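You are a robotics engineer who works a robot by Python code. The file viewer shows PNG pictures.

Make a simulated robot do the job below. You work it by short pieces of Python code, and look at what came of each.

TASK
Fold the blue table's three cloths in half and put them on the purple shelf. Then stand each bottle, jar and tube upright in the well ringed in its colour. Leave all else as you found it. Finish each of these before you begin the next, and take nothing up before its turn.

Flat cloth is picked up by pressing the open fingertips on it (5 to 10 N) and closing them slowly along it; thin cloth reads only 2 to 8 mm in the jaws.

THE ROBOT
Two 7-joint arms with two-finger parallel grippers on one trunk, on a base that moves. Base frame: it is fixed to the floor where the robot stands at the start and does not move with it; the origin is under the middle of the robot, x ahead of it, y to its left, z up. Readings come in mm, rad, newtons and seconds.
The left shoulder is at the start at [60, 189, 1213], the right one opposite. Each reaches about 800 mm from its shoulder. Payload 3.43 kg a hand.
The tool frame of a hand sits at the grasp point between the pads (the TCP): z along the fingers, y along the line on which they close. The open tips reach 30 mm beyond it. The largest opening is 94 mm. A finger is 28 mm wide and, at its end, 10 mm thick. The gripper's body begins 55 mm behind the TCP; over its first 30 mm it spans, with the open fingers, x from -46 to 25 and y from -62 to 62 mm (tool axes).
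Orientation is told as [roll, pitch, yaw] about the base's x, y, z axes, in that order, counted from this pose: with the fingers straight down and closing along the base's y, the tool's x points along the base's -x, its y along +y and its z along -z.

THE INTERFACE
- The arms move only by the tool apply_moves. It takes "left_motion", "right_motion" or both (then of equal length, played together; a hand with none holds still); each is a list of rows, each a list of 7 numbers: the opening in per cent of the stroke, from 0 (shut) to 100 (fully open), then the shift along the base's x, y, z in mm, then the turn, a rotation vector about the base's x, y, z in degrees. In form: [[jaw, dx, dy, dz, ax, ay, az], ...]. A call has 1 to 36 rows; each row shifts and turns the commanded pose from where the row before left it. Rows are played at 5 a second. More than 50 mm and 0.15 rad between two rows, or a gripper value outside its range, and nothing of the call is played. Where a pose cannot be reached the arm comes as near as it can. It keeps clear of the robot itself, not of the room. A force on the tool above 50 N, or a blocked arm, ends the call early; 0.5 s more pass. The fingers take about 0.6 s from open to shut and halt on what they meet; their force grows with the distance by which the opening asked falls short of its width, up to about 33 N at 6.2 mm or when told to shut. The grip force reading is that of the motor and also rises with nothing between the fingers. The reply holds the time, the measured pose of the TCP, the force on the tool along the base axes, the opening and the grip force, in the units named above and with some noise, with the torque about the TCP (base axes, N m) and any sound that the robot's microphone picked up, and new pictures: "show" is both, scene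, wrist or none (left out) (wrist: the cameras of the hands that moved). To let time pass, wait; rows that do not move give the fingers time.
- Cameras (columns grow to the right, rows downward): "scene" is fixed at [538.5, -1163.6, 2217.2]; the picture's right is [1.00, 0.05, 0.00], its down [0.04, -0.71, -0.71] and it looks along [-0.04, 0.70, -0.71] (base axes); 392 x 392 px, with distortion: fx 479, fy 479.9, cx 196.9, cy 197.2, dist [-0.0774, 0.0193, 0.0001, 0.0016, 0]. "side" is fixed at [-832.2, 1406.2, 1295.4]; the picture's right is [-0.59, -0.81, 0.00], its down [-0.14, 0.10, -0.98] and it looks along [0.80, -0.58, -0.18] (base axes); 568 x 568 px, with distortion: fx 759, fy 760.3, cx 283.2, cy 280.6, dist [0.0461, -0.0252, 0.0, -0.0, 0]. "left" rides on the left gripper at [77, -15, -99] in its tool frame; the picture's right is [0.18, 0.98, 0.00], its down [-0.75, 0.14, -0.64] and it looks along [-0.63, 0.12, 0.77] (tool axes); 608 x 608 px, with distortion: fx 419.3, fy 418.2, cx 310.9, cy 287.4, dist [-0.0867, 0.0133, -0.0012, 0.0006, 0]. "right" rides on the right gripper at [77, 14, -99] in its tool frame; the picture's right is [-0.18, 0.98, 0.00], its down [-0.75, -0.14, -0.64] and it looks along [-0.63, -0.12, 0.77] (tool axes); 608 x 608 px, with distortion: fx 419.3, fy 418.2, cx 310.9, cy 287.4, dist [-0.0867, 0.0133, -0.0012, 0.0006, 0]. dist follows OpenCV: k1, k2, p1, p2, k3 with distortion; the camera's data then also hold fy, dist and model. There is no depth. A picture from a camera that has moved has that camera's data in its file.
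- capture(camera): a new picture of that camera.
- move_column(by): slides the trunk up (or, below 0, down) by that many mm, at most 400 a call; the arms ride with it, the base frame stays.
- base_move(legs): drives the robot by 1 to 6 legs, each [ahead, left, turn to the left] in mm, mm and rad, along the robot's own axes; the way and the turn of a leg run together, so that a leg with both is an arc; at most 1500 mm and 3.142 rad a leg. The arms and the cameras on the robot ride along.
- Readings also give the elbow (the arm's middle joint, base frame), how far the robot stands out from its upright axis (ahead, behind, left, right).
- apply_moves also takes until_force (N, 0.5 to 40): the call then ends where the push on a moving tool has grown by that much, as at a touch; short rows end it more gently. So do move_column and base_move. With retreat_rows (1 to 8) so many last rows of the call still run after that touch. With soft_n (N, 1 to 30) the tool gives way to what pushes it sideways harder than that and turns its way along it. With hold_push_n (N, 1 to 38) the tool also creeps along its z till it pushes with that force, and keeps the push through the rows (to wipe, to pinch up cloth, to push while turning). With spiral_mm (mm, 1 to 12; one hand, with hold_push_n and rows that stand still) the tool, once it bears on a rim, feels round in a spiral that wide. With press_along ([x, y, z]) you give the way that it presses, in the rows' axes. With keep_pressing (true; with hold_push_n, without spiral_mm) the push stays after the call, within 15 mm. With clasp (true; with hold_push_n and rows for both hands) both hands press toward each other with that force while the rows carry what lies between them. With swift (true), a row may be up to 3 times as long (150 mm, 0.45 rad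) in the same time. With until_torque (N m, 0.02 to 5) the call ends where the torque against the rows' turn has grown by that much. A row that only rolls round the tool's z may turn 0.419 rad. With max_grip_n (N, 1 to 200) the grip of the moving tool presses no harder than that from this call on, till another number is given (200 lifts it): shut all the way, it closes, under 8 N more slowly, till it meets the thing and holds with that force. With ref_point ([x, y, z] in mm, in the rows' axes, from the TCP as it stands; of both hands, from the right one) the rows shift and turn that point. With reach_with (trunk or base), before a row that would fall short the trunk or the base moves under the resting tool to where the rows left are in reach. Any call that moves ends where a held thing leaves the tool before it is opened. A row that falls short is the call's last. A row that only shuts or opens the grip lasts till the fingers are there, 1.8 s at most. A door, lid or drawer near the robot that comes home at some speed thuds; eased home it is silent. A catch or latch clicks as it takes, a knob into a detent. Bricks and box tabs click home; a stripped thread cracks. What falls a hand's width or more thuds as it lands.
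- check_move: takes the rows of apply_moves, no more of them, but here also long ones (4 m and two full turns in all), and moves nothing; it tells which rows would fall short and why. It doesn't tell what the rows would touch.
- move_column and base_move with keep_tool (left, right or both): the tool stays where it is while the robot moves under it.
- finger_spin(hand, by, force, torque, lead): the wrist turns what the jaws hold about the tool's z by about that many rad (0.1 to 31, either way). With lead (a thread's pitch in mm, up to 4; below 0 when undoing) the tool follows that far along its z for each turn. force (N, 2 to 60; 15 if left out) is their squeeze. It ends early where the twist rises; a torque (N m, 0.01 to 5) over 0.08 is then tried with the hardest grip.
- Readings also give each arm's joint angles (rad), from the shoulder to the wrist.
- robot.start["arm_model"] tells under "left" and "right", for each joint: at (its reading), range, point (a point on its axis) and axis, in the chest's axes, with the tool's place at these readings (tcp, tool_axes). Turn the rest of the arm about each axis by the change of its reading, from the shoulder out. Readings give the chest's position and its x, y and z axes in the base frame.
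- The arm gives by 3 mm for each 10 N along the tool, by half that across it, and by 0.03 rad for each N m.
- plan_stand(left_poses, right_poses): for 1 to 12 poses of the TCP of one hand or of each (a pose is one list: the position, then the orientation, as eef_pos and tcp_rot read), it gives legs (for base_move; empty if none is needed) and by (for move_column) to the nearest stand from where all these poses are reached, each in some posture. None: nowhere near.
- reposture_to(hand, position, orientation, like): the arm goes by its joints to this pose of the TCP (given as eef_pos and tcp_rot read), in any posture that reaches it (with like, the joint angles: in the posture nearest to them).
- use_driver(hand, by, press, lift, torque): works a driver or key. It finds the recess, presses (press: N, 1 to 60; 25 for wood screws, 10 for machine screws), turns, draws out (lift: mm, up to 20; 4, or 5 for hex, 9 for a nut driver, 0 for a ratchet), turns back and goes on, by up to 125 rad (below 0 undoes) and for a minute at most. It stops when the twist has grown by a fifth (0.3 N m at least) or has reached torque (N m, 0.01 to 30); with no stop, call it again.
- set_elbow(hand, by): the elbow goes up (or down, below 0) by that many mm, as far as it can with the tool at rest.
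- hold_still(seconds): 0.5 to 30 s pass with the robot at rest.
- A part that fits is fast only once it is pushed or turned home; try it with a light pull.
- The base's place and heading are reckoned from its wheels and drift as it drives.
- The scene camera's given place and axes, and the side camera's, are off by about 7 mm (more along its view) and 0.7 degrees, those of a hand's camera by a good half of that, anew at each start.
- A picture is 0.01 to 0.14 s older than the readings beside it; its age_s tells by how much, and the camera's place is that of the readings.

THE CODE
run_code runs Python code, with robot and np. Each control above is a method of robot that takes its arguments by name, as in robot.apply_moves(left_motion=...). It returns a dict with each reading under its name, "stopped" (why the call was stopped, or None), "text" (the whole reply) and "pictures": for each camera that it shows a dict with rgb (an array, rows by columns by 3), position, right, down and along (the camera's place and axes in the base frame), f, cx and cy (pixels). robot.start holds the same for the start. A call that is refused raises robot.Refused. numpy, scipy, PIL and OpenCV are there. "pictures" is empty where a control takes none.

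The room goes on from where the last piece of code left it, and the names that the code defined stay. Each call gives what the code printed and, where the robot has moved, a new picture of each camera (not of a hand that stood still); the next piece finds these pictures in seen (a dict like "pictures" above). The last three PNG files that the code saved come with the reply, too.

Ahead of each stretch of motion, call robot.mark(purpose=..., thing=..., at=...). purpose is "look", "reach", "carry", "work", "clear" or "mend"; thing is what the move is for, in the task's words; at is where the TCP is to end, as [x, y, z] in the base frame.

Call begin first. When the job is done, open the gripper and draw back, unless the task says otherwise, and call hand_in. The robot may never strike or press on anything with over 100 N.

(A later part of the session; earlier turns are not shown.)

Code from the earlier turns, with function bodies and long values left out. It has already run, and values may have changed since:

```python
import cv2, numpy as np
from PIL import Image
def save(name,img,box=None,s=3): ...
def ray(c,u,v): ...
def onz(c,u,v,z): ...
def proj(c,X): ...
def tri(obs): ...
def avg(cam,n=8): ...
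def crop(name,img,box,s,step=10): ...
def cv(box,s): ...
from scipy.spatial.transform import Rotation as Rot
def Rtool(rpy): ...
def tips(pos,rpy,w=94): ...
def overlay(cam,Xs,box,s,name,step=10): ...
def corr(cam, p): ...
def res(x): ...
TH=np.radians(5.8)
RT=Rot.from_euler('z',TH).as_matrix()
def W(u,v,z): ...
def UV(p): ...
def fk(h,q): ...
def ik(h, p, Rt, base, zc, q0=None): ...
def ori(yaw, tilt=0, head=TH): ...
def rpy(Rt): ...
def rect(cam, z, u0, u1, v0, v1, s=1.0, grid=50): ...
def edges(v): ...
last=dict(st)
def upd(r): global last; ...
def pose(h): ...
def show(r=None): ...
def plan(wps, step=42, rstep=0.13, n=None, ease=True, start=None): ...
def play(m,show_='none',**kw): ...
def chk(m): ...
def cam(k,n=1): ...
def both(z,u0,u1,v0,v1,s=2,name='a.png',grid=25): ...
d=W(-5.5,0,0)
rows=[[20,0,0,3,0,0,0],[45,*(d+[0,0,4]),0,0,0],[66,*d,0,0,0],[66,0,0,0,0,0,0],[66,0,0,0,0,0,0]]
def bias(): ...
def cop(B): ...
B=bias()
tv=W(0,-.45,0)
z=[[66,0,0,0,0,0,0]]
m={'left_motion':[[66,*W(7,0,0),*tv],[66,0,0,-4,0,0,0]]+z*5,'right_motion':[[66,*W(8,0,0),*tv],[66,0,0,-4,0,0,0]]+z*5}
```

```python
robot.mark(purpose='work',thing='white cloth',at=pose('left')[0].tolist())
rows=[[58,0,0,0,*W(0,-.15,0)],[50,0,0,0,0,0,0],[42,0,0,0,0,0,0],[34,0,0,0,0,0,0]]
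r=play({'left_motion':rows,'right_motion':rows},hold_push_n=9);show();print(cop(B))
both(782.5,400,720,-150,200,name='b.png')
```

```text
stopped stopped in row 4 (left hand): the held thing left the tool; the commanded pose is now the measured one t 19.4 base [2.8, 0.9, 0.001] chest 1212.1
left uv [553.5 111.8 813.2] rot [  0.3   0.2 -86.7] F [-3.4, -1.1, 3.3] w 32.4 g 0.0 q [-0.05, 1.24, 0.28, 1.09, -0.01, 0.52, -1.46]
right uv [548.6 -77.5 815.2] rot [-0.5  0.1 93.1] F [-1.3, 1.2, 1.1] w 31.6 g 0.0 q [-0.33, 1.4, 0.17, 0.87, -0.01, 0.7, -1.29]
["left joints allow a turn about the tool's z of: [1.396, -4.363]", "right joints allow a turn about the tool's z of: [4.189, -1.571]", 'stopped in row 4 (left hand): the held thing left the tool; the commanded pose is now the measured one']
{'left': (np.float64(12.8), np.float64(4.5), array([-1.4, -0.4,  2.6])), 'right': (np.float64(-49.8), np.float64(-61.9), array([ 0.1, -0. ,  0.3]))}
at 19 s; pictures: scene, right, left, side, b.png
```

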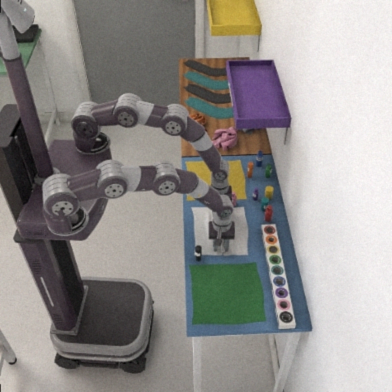

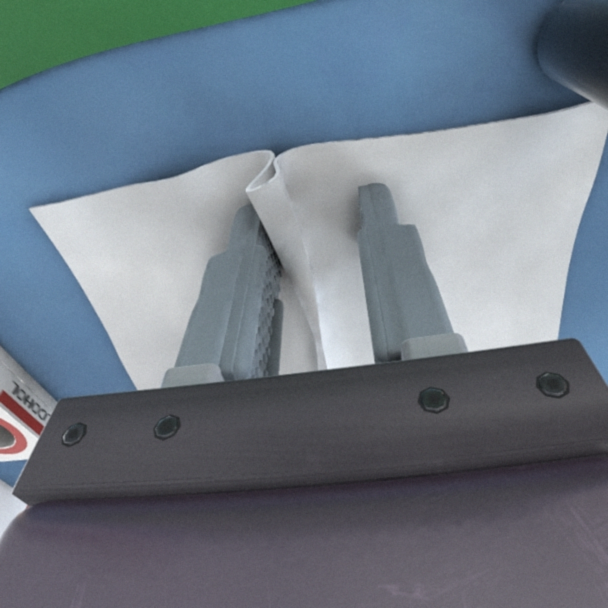

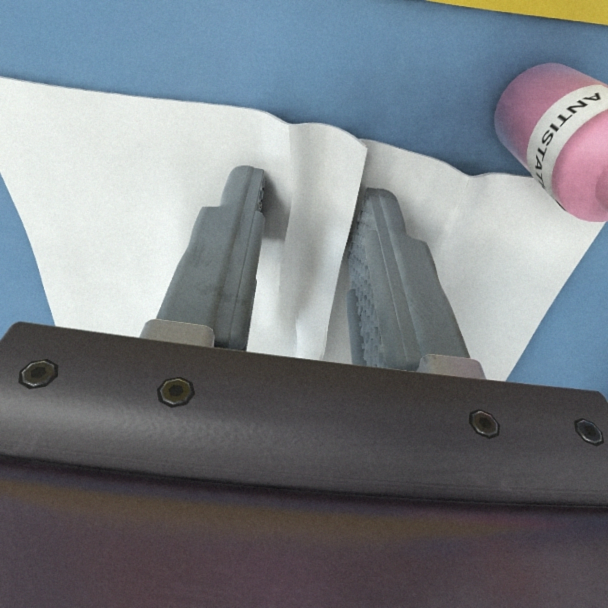

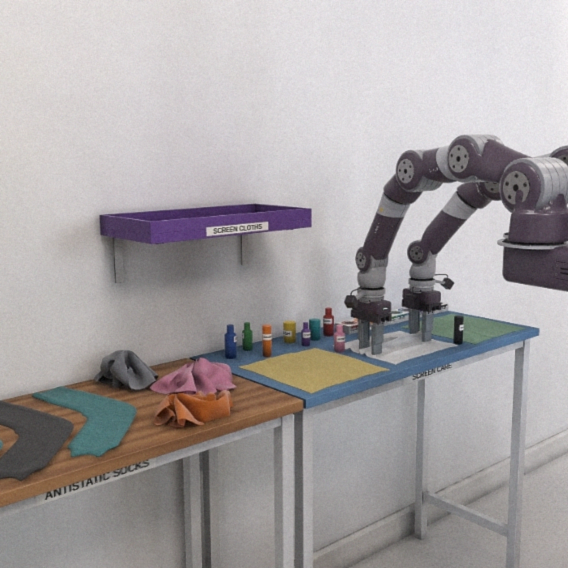

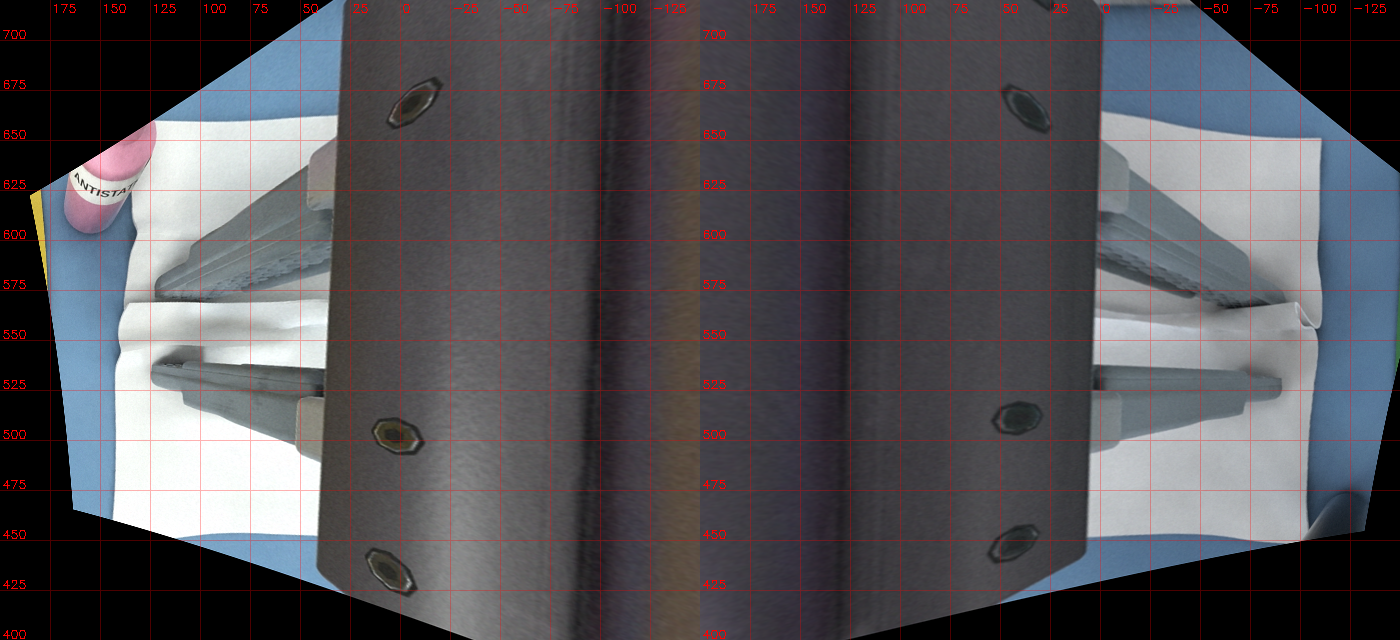

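```python
rows=[[34,0,0,-1.5,0,0,0],[34,0,0,0,0,0,0],[34,0,0,0,0,0,0]]+[[j,0,0,0,0,0,0] for j in (25,16,0,0)]
r=play({'left_motion':rows,'right_motion':rows},hold_push_n=8);show();print(cop(B))
both(782.5,400,720,-150,200,name='b.png')
```

```text
stopped None t 26.2 base [2.8, 0.9, 0.001] chest 1212.2
left uv [553.9 111.8 814.1] rot [  0.6   0.2 -86.6] F [-2.7, -1.3, 7.4] w 3.2 g 33.0 q [-0.05, 1.24, 0.28, 1.09, -0.01, 0.52, -1.46]
right uv [549.  -77.2 815.3] rot [-0.7  0.1 93.1] F [-1.0, 2.2, 8.7] w 8.2 g 13.7 q [-0.33, 1.41, 0.17, 0.86, -0.01, 0.7, -1.29]
["left joints allow a turn about the tool's z of: [1.396, -4.363]", "right joints allow a turn about the tool's z of: [4.189, -1.571]"]
{'left': (np.float64(-8.7), np.float64(1.0), array([-0.8, -0.6,  6.7])), 'right': (np.float64(-6.9), np.float64(-3.1), array([0.5, 1. , 7.9]))}
at 26 s; pictures: scene, right, left, side, b.png
```

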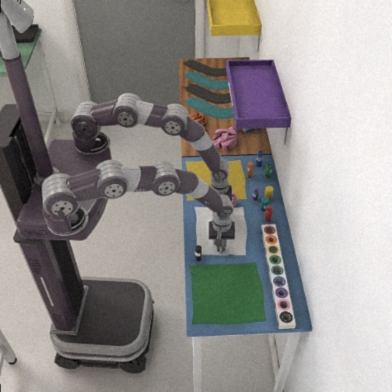

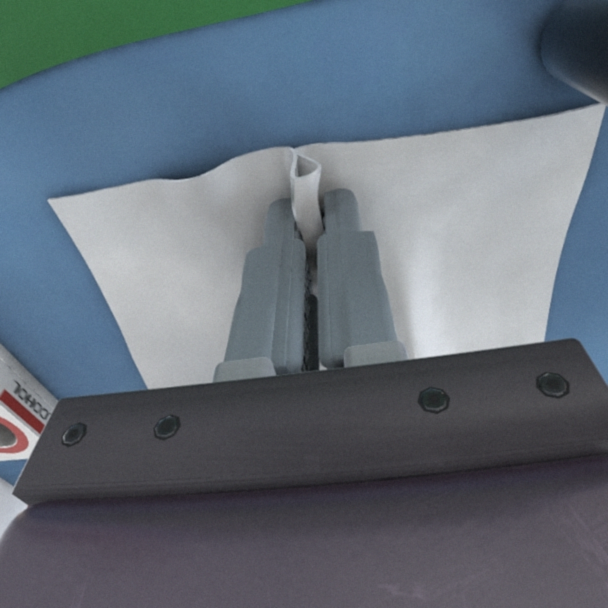

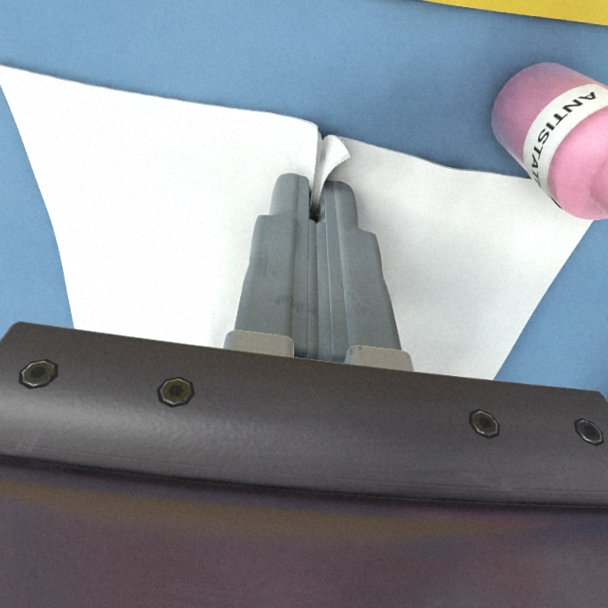

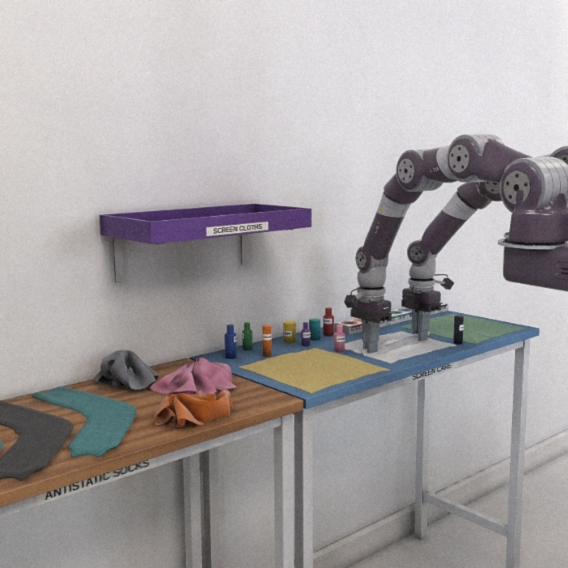

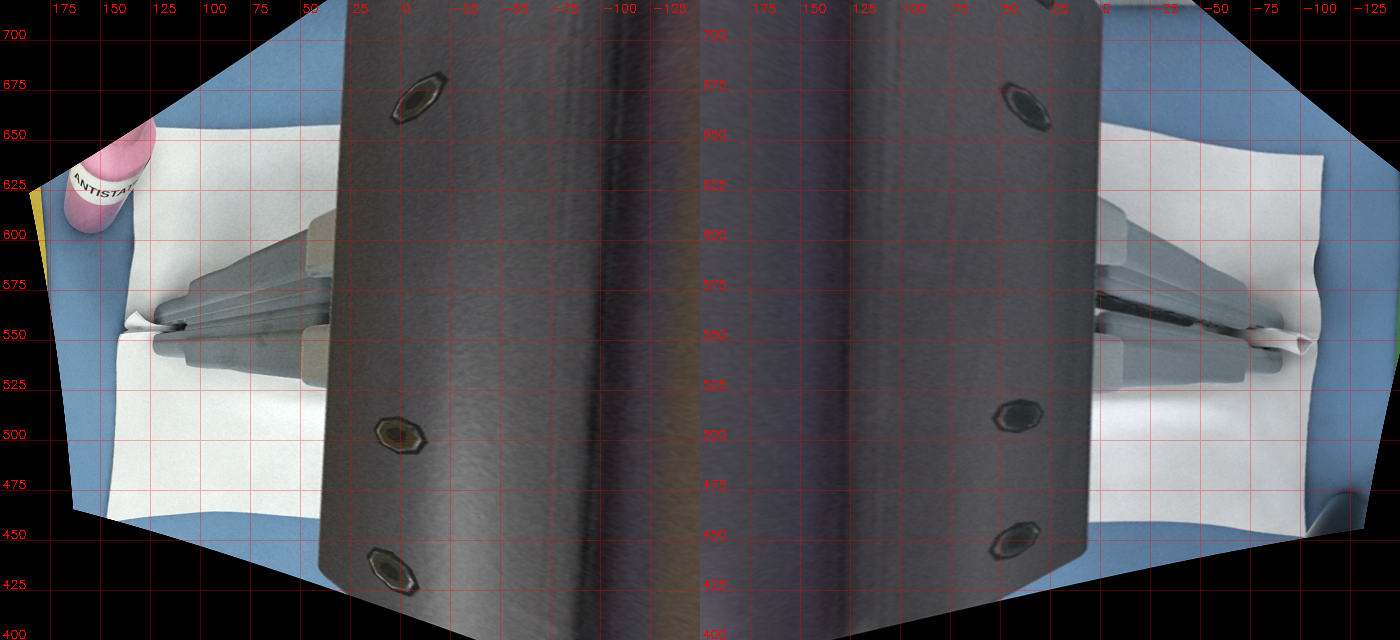

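```python
robot.mark(purpose='work',thing='white cloth',at=(pose('left')[0]+[0,0,140]).tolist())
dz=[2,3,6,12,20,25,27,25,20]
rl=[[0,*W(0,-1 if i<4 else 0,d),0,0,0] for i,d in enumerate(dz)]
rr=[[0,*W(0,0,d),0,0,0] for i,d in enumerate(dz)]
r=play({'left_motion':rl,'right_motion':rr});show()
D1=cam('side',6);crop('a.png',D1['rgb'],(310,240,490,380),6)
S1=cam('scene',6);crop('b.png',S1['rgb'],(180,150,290,280),7)
```

```text
stopped None t 28.6 base [2.8, 0.9, 0.001] chest 1212.2
left uv [553.9 107.4 950.8] rot [  0.5   0.2 -86.6] F [-1.8, -0.9, 0.3] w 3.2 g 33.4 q [-0.06, 0.87, 0.28, 1.32, -0.01, 0.66, -1.45]
right uv [548.5 -77.4 951.8] rot [-0.5  0.2 93.1] F [-1.2, 1.2, 0.7] w 7.8 g 12.7 q [-0.33, 1.02, 0.19, 1.12, -0.01, 0.8, -1.29]
["left joints allow a turn about the tool's z of: [1.571, -4.363]", "right joints allow a turn about the tool's z of: [4.189, -1.571]"]
at 30 s; pictures: scene, right, left, side, a.png, b.png
```

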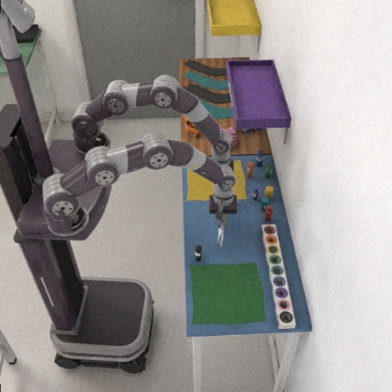

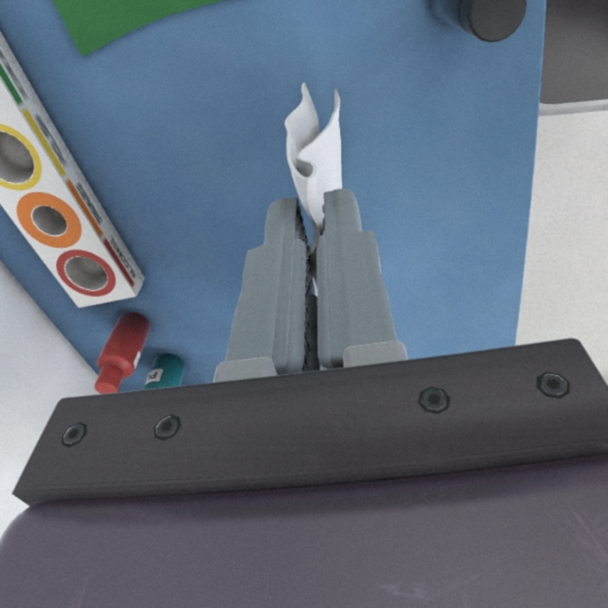

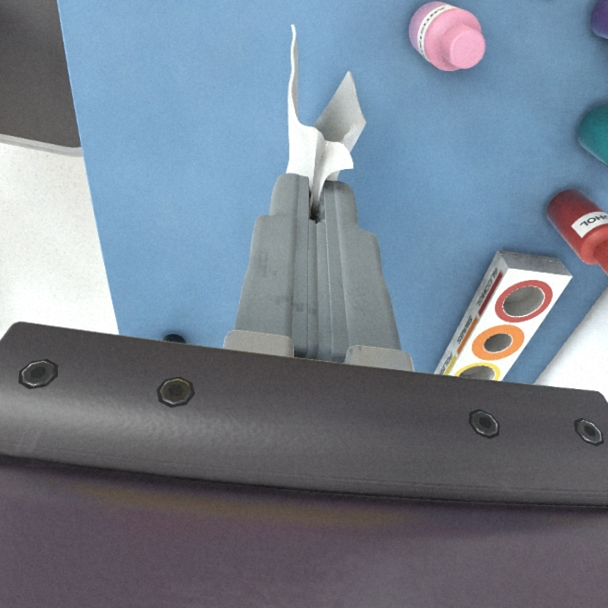

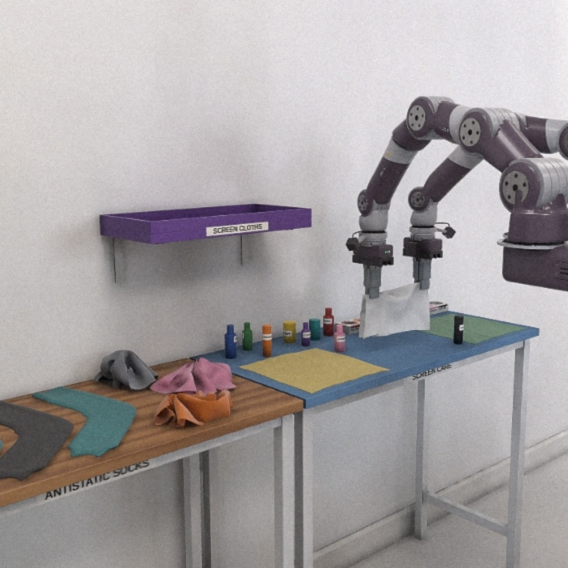

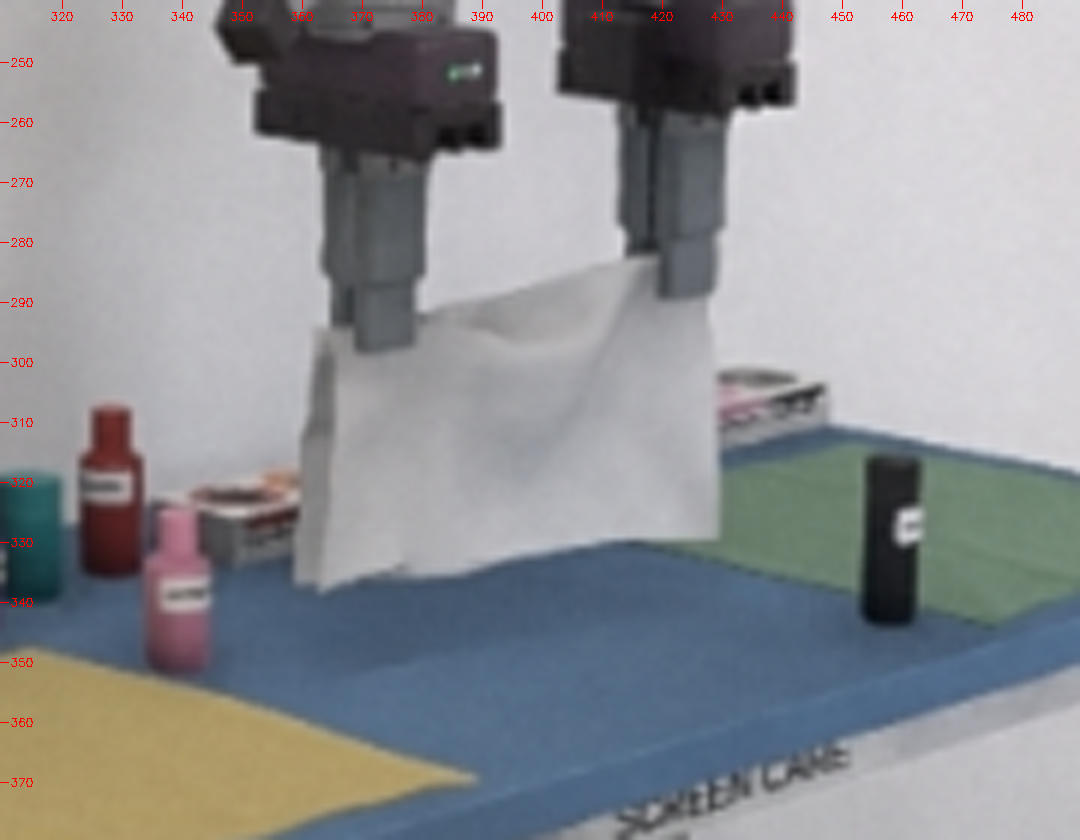

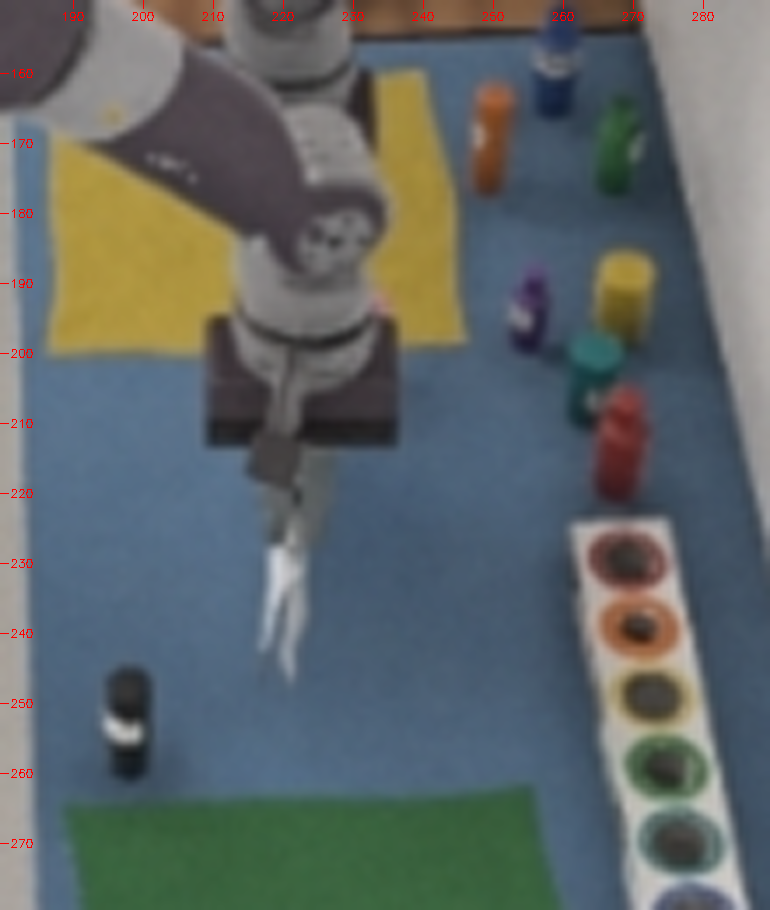

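```python
def tcp(tip,Rt): return np.array(tip,float)-30*Rt[:,2]
bb=W(90,430,0)
for h,yaw,dv in(('left',-90,93),('right',90,-93)):
    print(h,[round(ik(h,tcp(W(u,v+dv,z),ori(yaw,t)),ori(yaw,t),(bb[0],bb[1],TH),1212)[1]) for u,v,z,t in[(795,535,1250,45),(795,535,1215,45),(700,535,1135,45),(551,310,781,0),(795,409,1250,45),(560,430,1280,35)]])
SEP=185.
RLc,RRc=ori(-90,35,0),ori(90,35,0)
pl,pr=tcp([510,SEP/2+30,1275],RLc),tcp([510,-SEP/2+30,1275],RRc)
m=plan({'left':[(pl,RLc,0)],'right':[(pr,RRc,0)]},step=36)
chk(m)
robot.mark(purpose='carry',thing='white cloth',at=pl.tolist())
r=play(m);show()
def drive(u,v,head=TH):
    x,y,h=last['robot x, y, heading'];t=W(u,v,0);th=head-h
    d=Rot.from_euler('z',-(h+th/2)).as_matrix()@np.array([t[0]-x,t[1]-y,0])/np.sinc(th/2/np.pi)
    return upd(robot.base_move(legs=[[float(d[0]),float(d[1]),float(th)]]))
```

```text
left [0, 0, 0, 0, 0, 0]
right [0, 0, 0, 0, 0, 0]
12 rows: every row is in reach
stopped None t 32.6 base [2.8, 0.9, 0.001] chest 1212.1
left uv [ 503.2   71.8 1300.4] rot [ 34.7   0.2 -89.9] F [-2.3, -2.3, 0.4] w 3.2 g 33.1 q [-0.21, -0.02, 0.16, 1.75, -0.2, 0.66, -1.24]
right uv [ 484.  -112.1 1299.6] rot [-34.9  -0.2  90.3] F [-1.3, 1.5, 0.4] w 6.6 g 9.0 q [-0.38, 0.03, 0.17, 1.69, -0.32, 0.7, -1.01]
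["left joints allow a turn about the tool's z of: [1.745, -4.189]", "right joints allow a turn about the tool's z of: [4.014, -1.92]"]
at 33 s; pictures: scene, right, left, side
```

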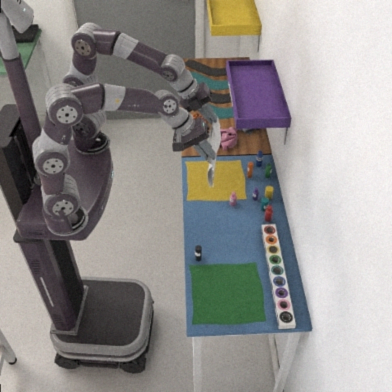

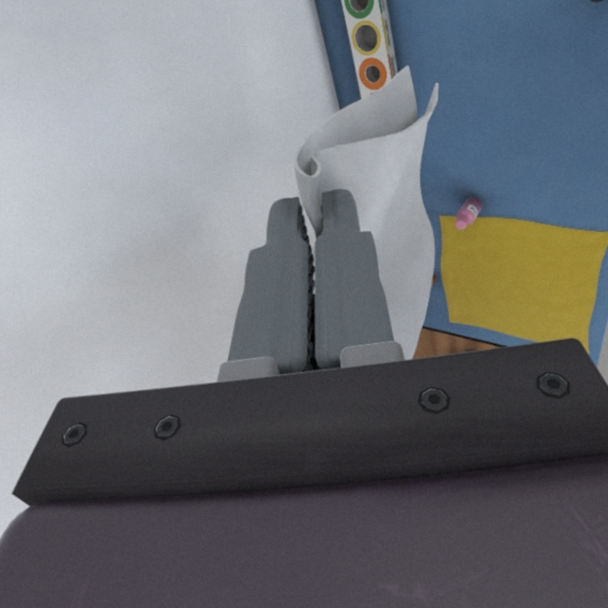

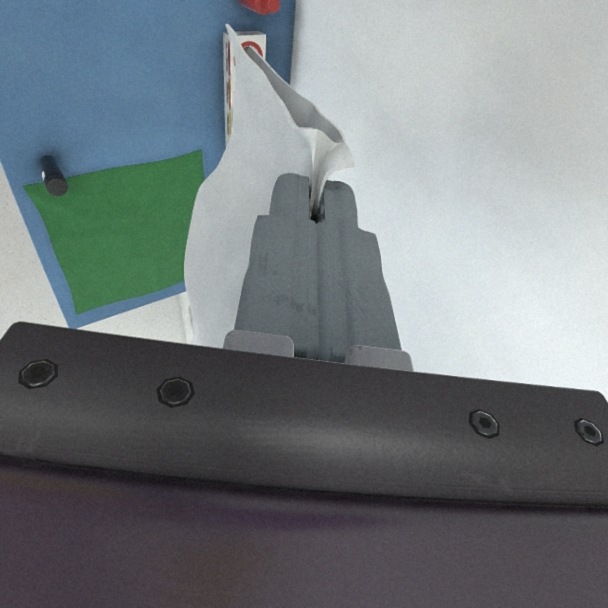

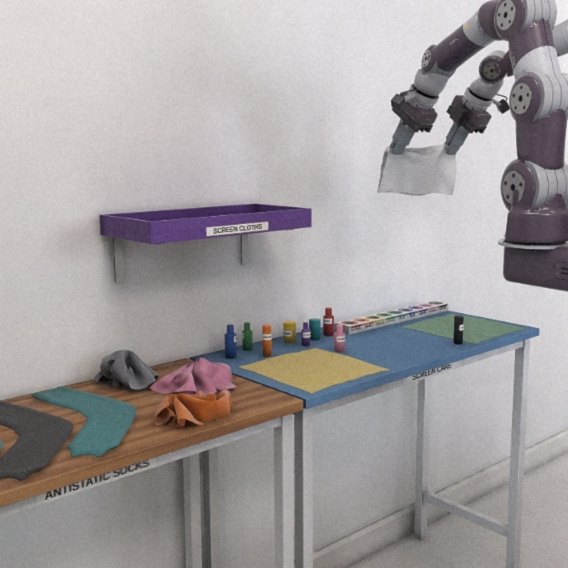

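```python
robot.mark(purpose='carry',thing='white cloth',at=W(580,550,1300).tolist())
r=drive(90,430);show();print(UV([*r['robot x, y, heading'][:2],0]),r['stands out'])
def tipov(name_side='a.png',name_scene='b.png'):
    T=[p for h in('left','right') for p in tips(last[h+'_eef_pos'],last[h+'_tcp_rot'],last[h+'_gripper_width']).values()]
    for k,nm,hw,s in(('side',name_side,(100,70),6),('scene',name_scene,(60,70),7)):
        c=cam(k,6);ce=proj(c,T).mean(0).astype(int);N=c['rgb'].shape[0]
        overlay(c,T,(max(0,ce[0]-hw[0]),max(0,ce[1]-hw[1]+20),min(N,ce[0]+hw[0]),min(N,ce[1]+hw[1]+20)),s,nm)
tipov()
```

```text
stopped None t 35.9 base [41.6, 431.4, 0.105] chest 1212.3
left uv [ 578.3  547.6 1300.3] rot [ 35.    0.1 -83.8] F [-1.5, -2.8, 0.8] w 3.2 g 33.2 q [-0.21, -0.02, 0.16, 1.76, -0.2, 0.65, -1.24]
right uv [ 578.7  362.9 1299.3] rot [-34.9  -0.3  96.4] F [-1.3, 1.6, 0.3] w 6.6 g 9.3 q [-0.38, 0.03, 0.17, 1.69, -0.32, 0.7, -1.01]
[]
[ 84.98272409 424.98759583   0.        ] [520.0, 230.0, 260.0, 280.0]
at 37 s; pictures: scene, right, left, side, a.png, b.png
```

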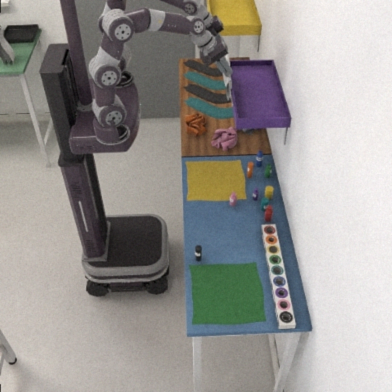

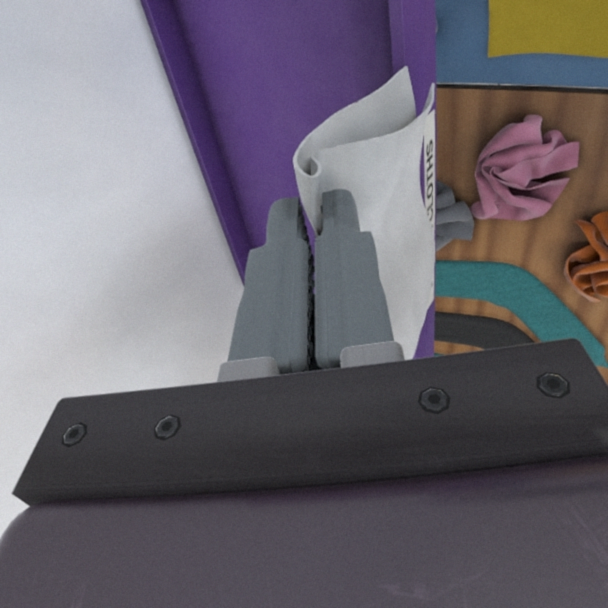

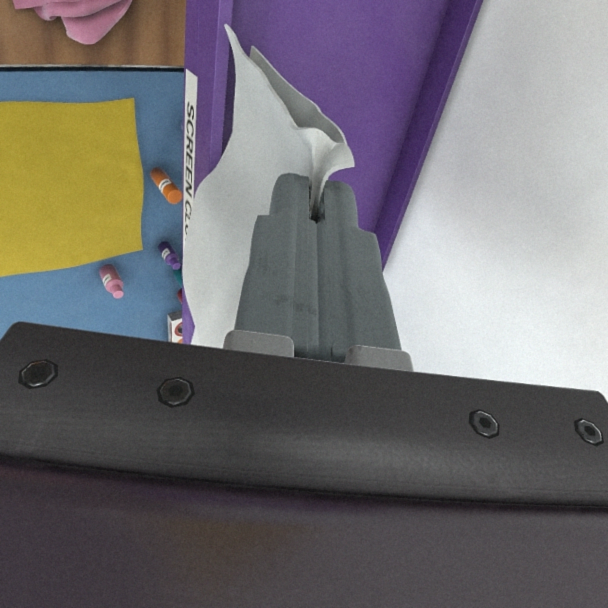

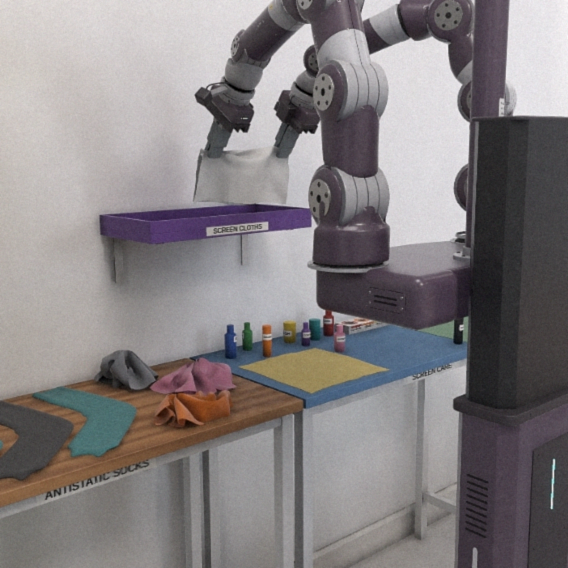

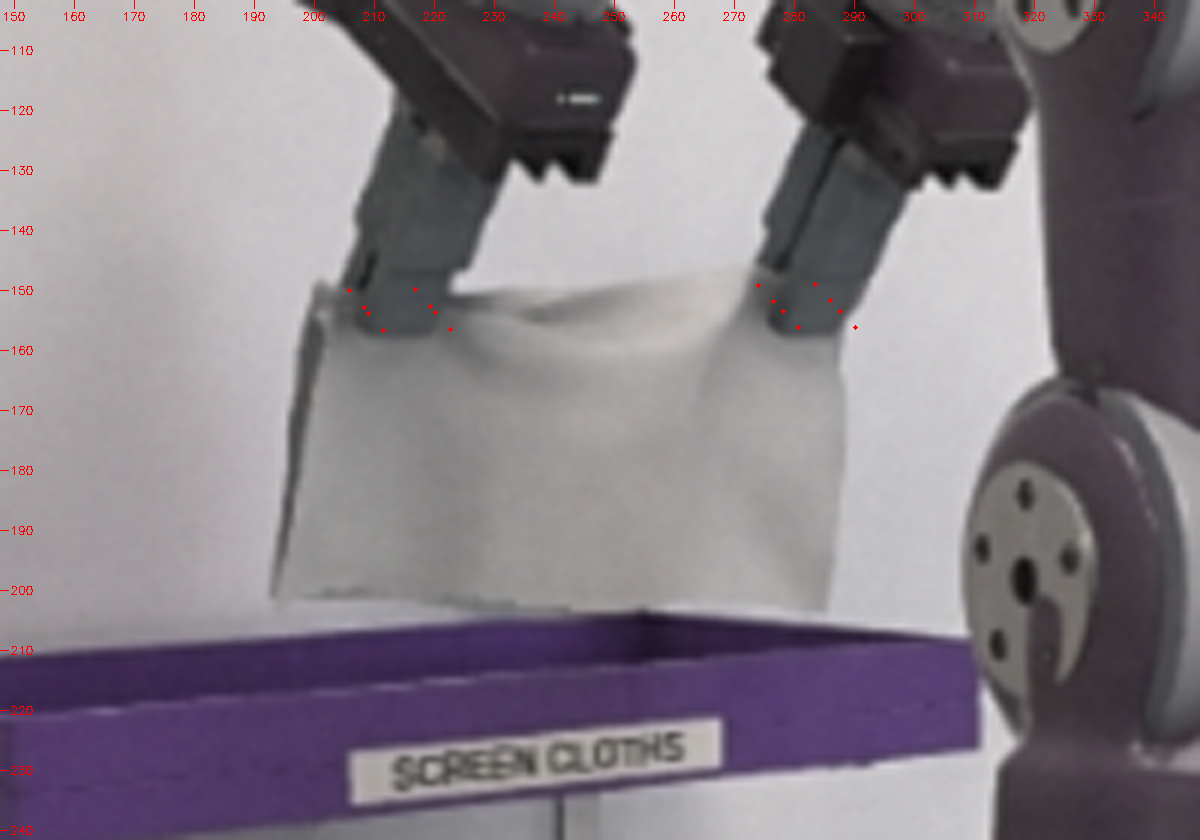

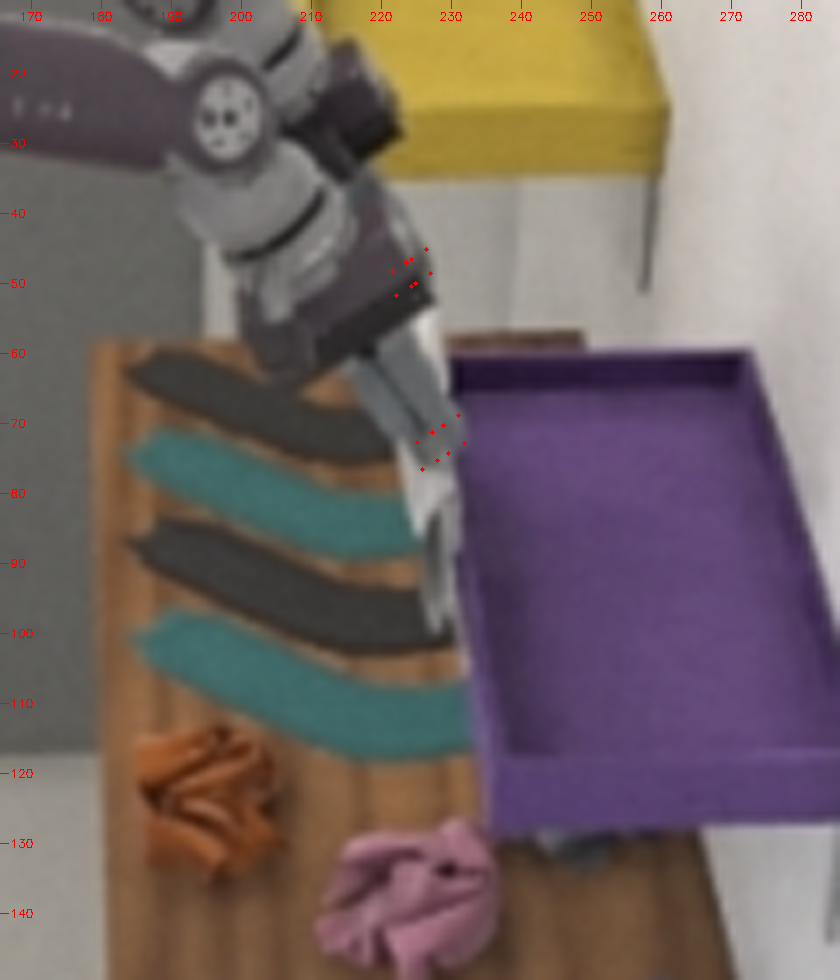

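```python
both(1145,580,870,220,720,1.4,'a.png',25)
c=cam('side',4)
for nm,(x,y),v in(('L',(272,600),547.6+32),('R',(828,610),363-32)):
    o,d=ray(c,143+(x+.5)/6-.5+4.5,103+(y+.5)/6-.5);o=UV(o);d=UV(d);print(nm,(o+d*(v-o[1])/d[1]).round(0),(o+d*(597-o[0])/d[0]).round(0))
crop('b.png',cam('left',2)['rgb'],(150,0,550,330),3,20)
crop('c.png',cam('right',2)['rgb'],(100,0,500,330),3,20)
```

```text
L [ 632.  580. 1175.] [ 597.  604. 1179.]
R [ 623.  331. 1158.] [ 597.  354. 1161.]
at 37 s; pictures: a.png, b.png, c.png
```

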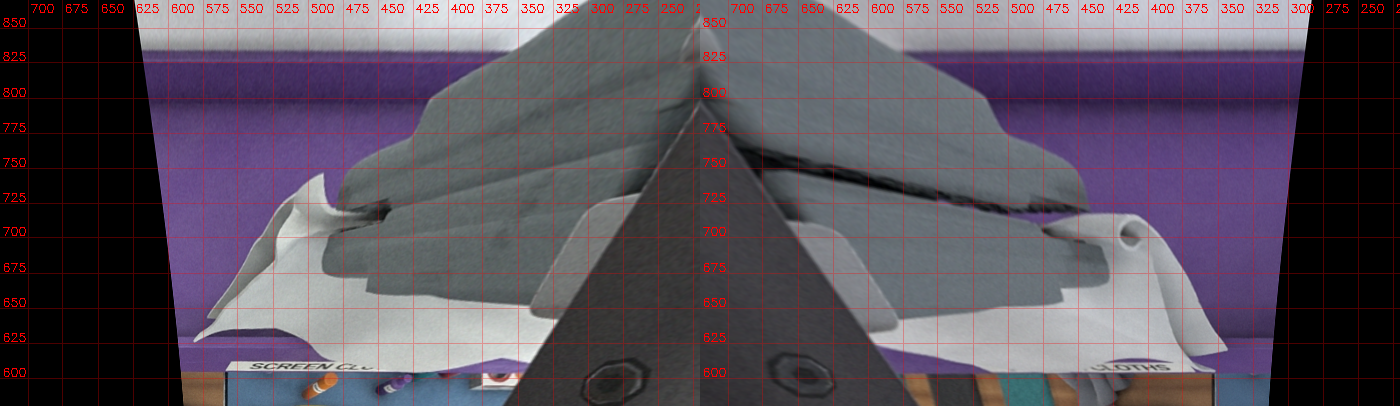

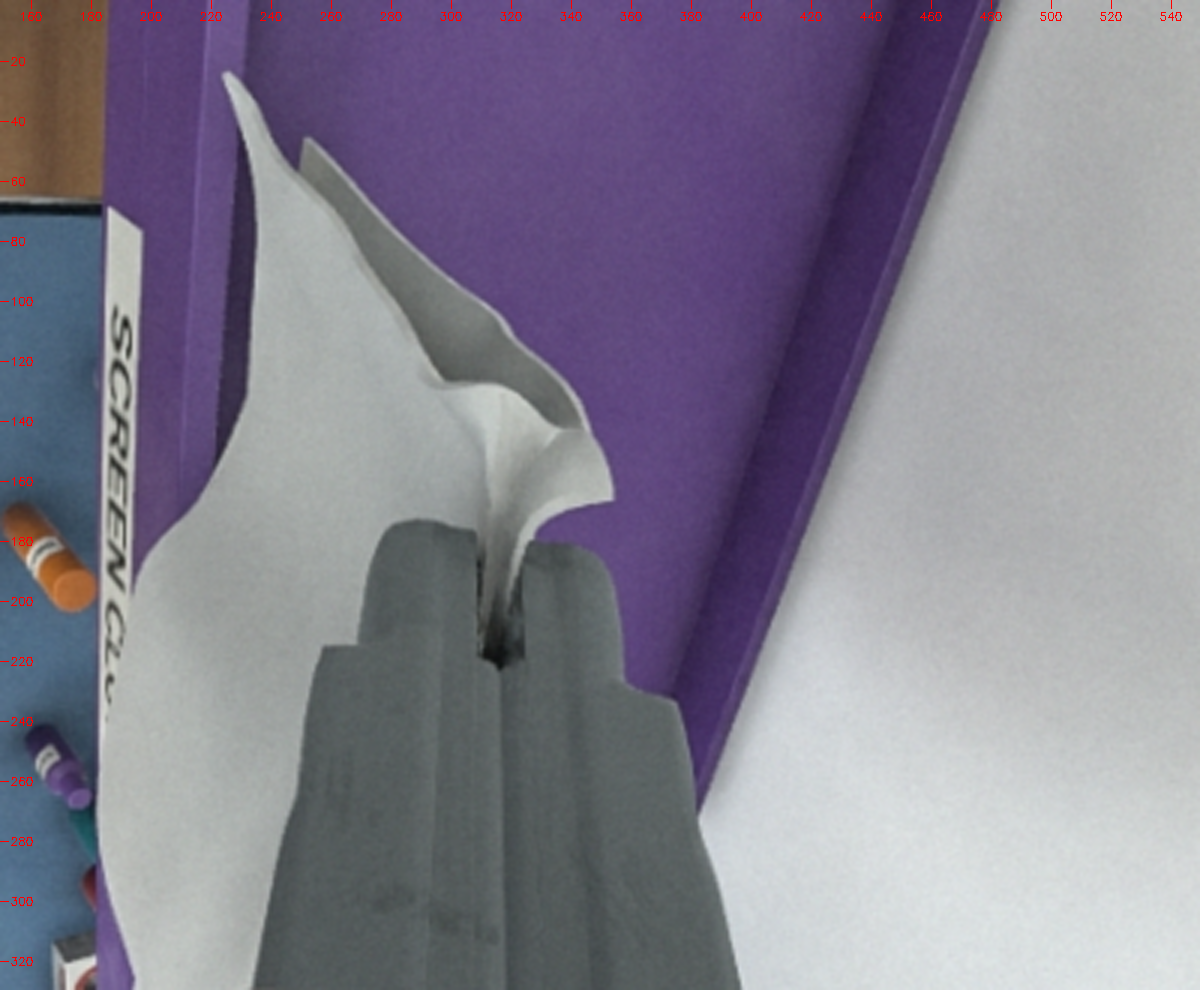

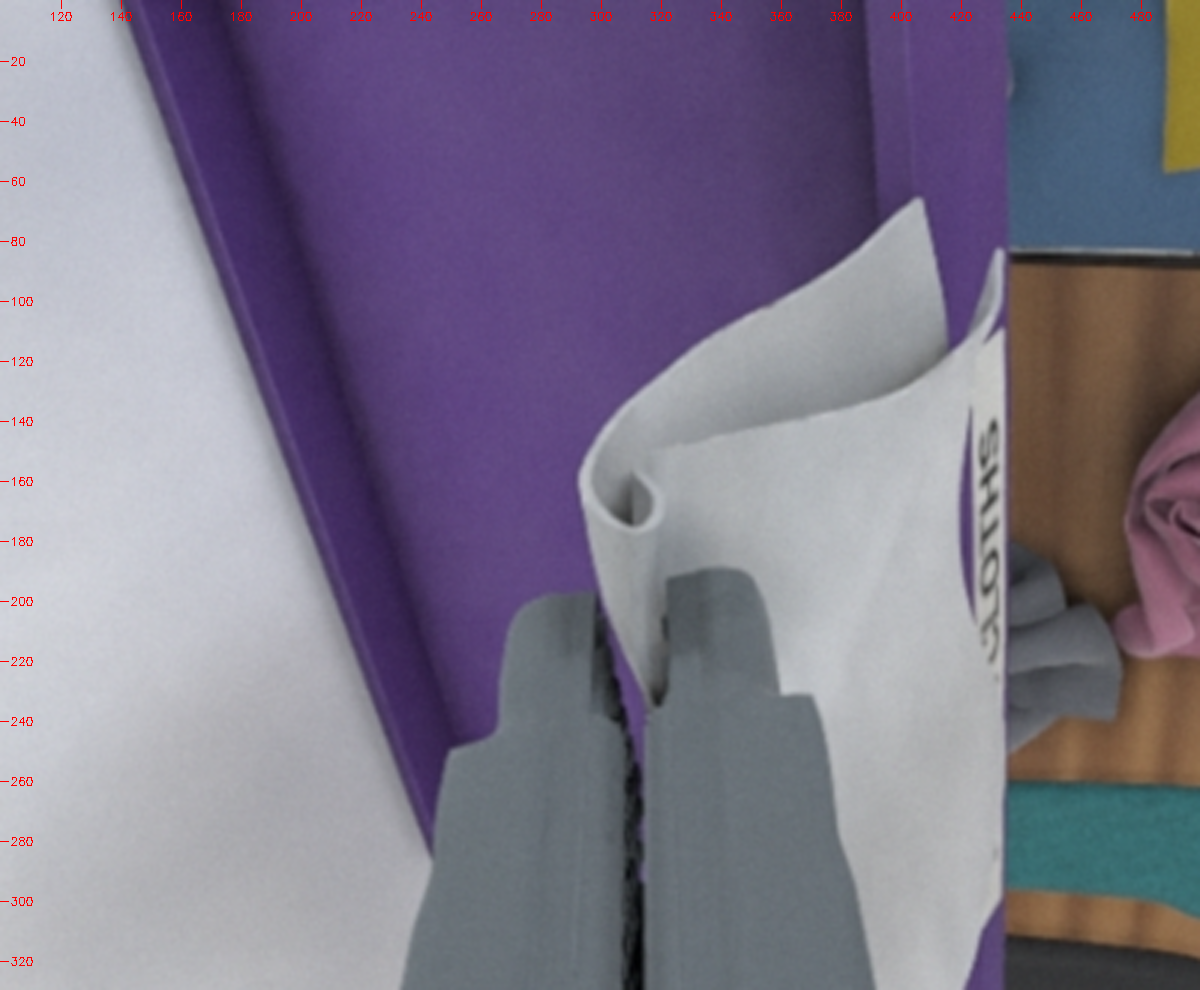

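```python
def pair(u,v,z,tilt,jaw=None,sep=None,duz=(0,0)):
    sep=sep or SEP;Rl,Rr=ori(-90,tilt),ori(90,tilt)
    return (tcp(W(u,v+sep/2,z),Rl),Rl,jaw),(tcp(W(u+duz[0],v-sep/2+0,z+duz[1]),Rr),Rr,jaw)
def pw(lst): return {'left':[a[0] for a in lst],'right':[a[1] for a in lst]}
SEP=186.
m=plan(pw([pair(700,520,1272,43,0),pair(798,532,1243,45,0)]),step=28)
chk(m)
robot.mark(purpose='carry',thing='white cloth',at=pair(690,532,1140,45)[0][0].tolist())
r=play(m);show();tipov()
```

```text
10 rows: every row is in reach
stopped None t 39.8 base [41.6, 431.4, 0.105] chest 1212.4
left uv [ 776.8  627.8 1263.9] rot [ 44.8  -0.2 -84.5] F [-1.9, -2.9, 1.1] w 3.2 g 32.9 q [0.02, 0.58, 0.09, 1.15, 0.05, 0.53, -1.64]
right uv [ 777.2  441.5 1265.3] rot [-45.2   0.2  95.7] F [-1.8, 1.7, 0.1] w 6.4 g 8.7 q [-0.4, 0.78, 0.02, 0.89, -0.43, 0.75, -0.96]
["left joints allow a turn about the tool's z of: [1.396, -4.538]", "right joints allow a turn about the tool's z of: [4.014, -1.92]"]
at 40 s; pictures: scene, right, left, side, a.png, b.png
```

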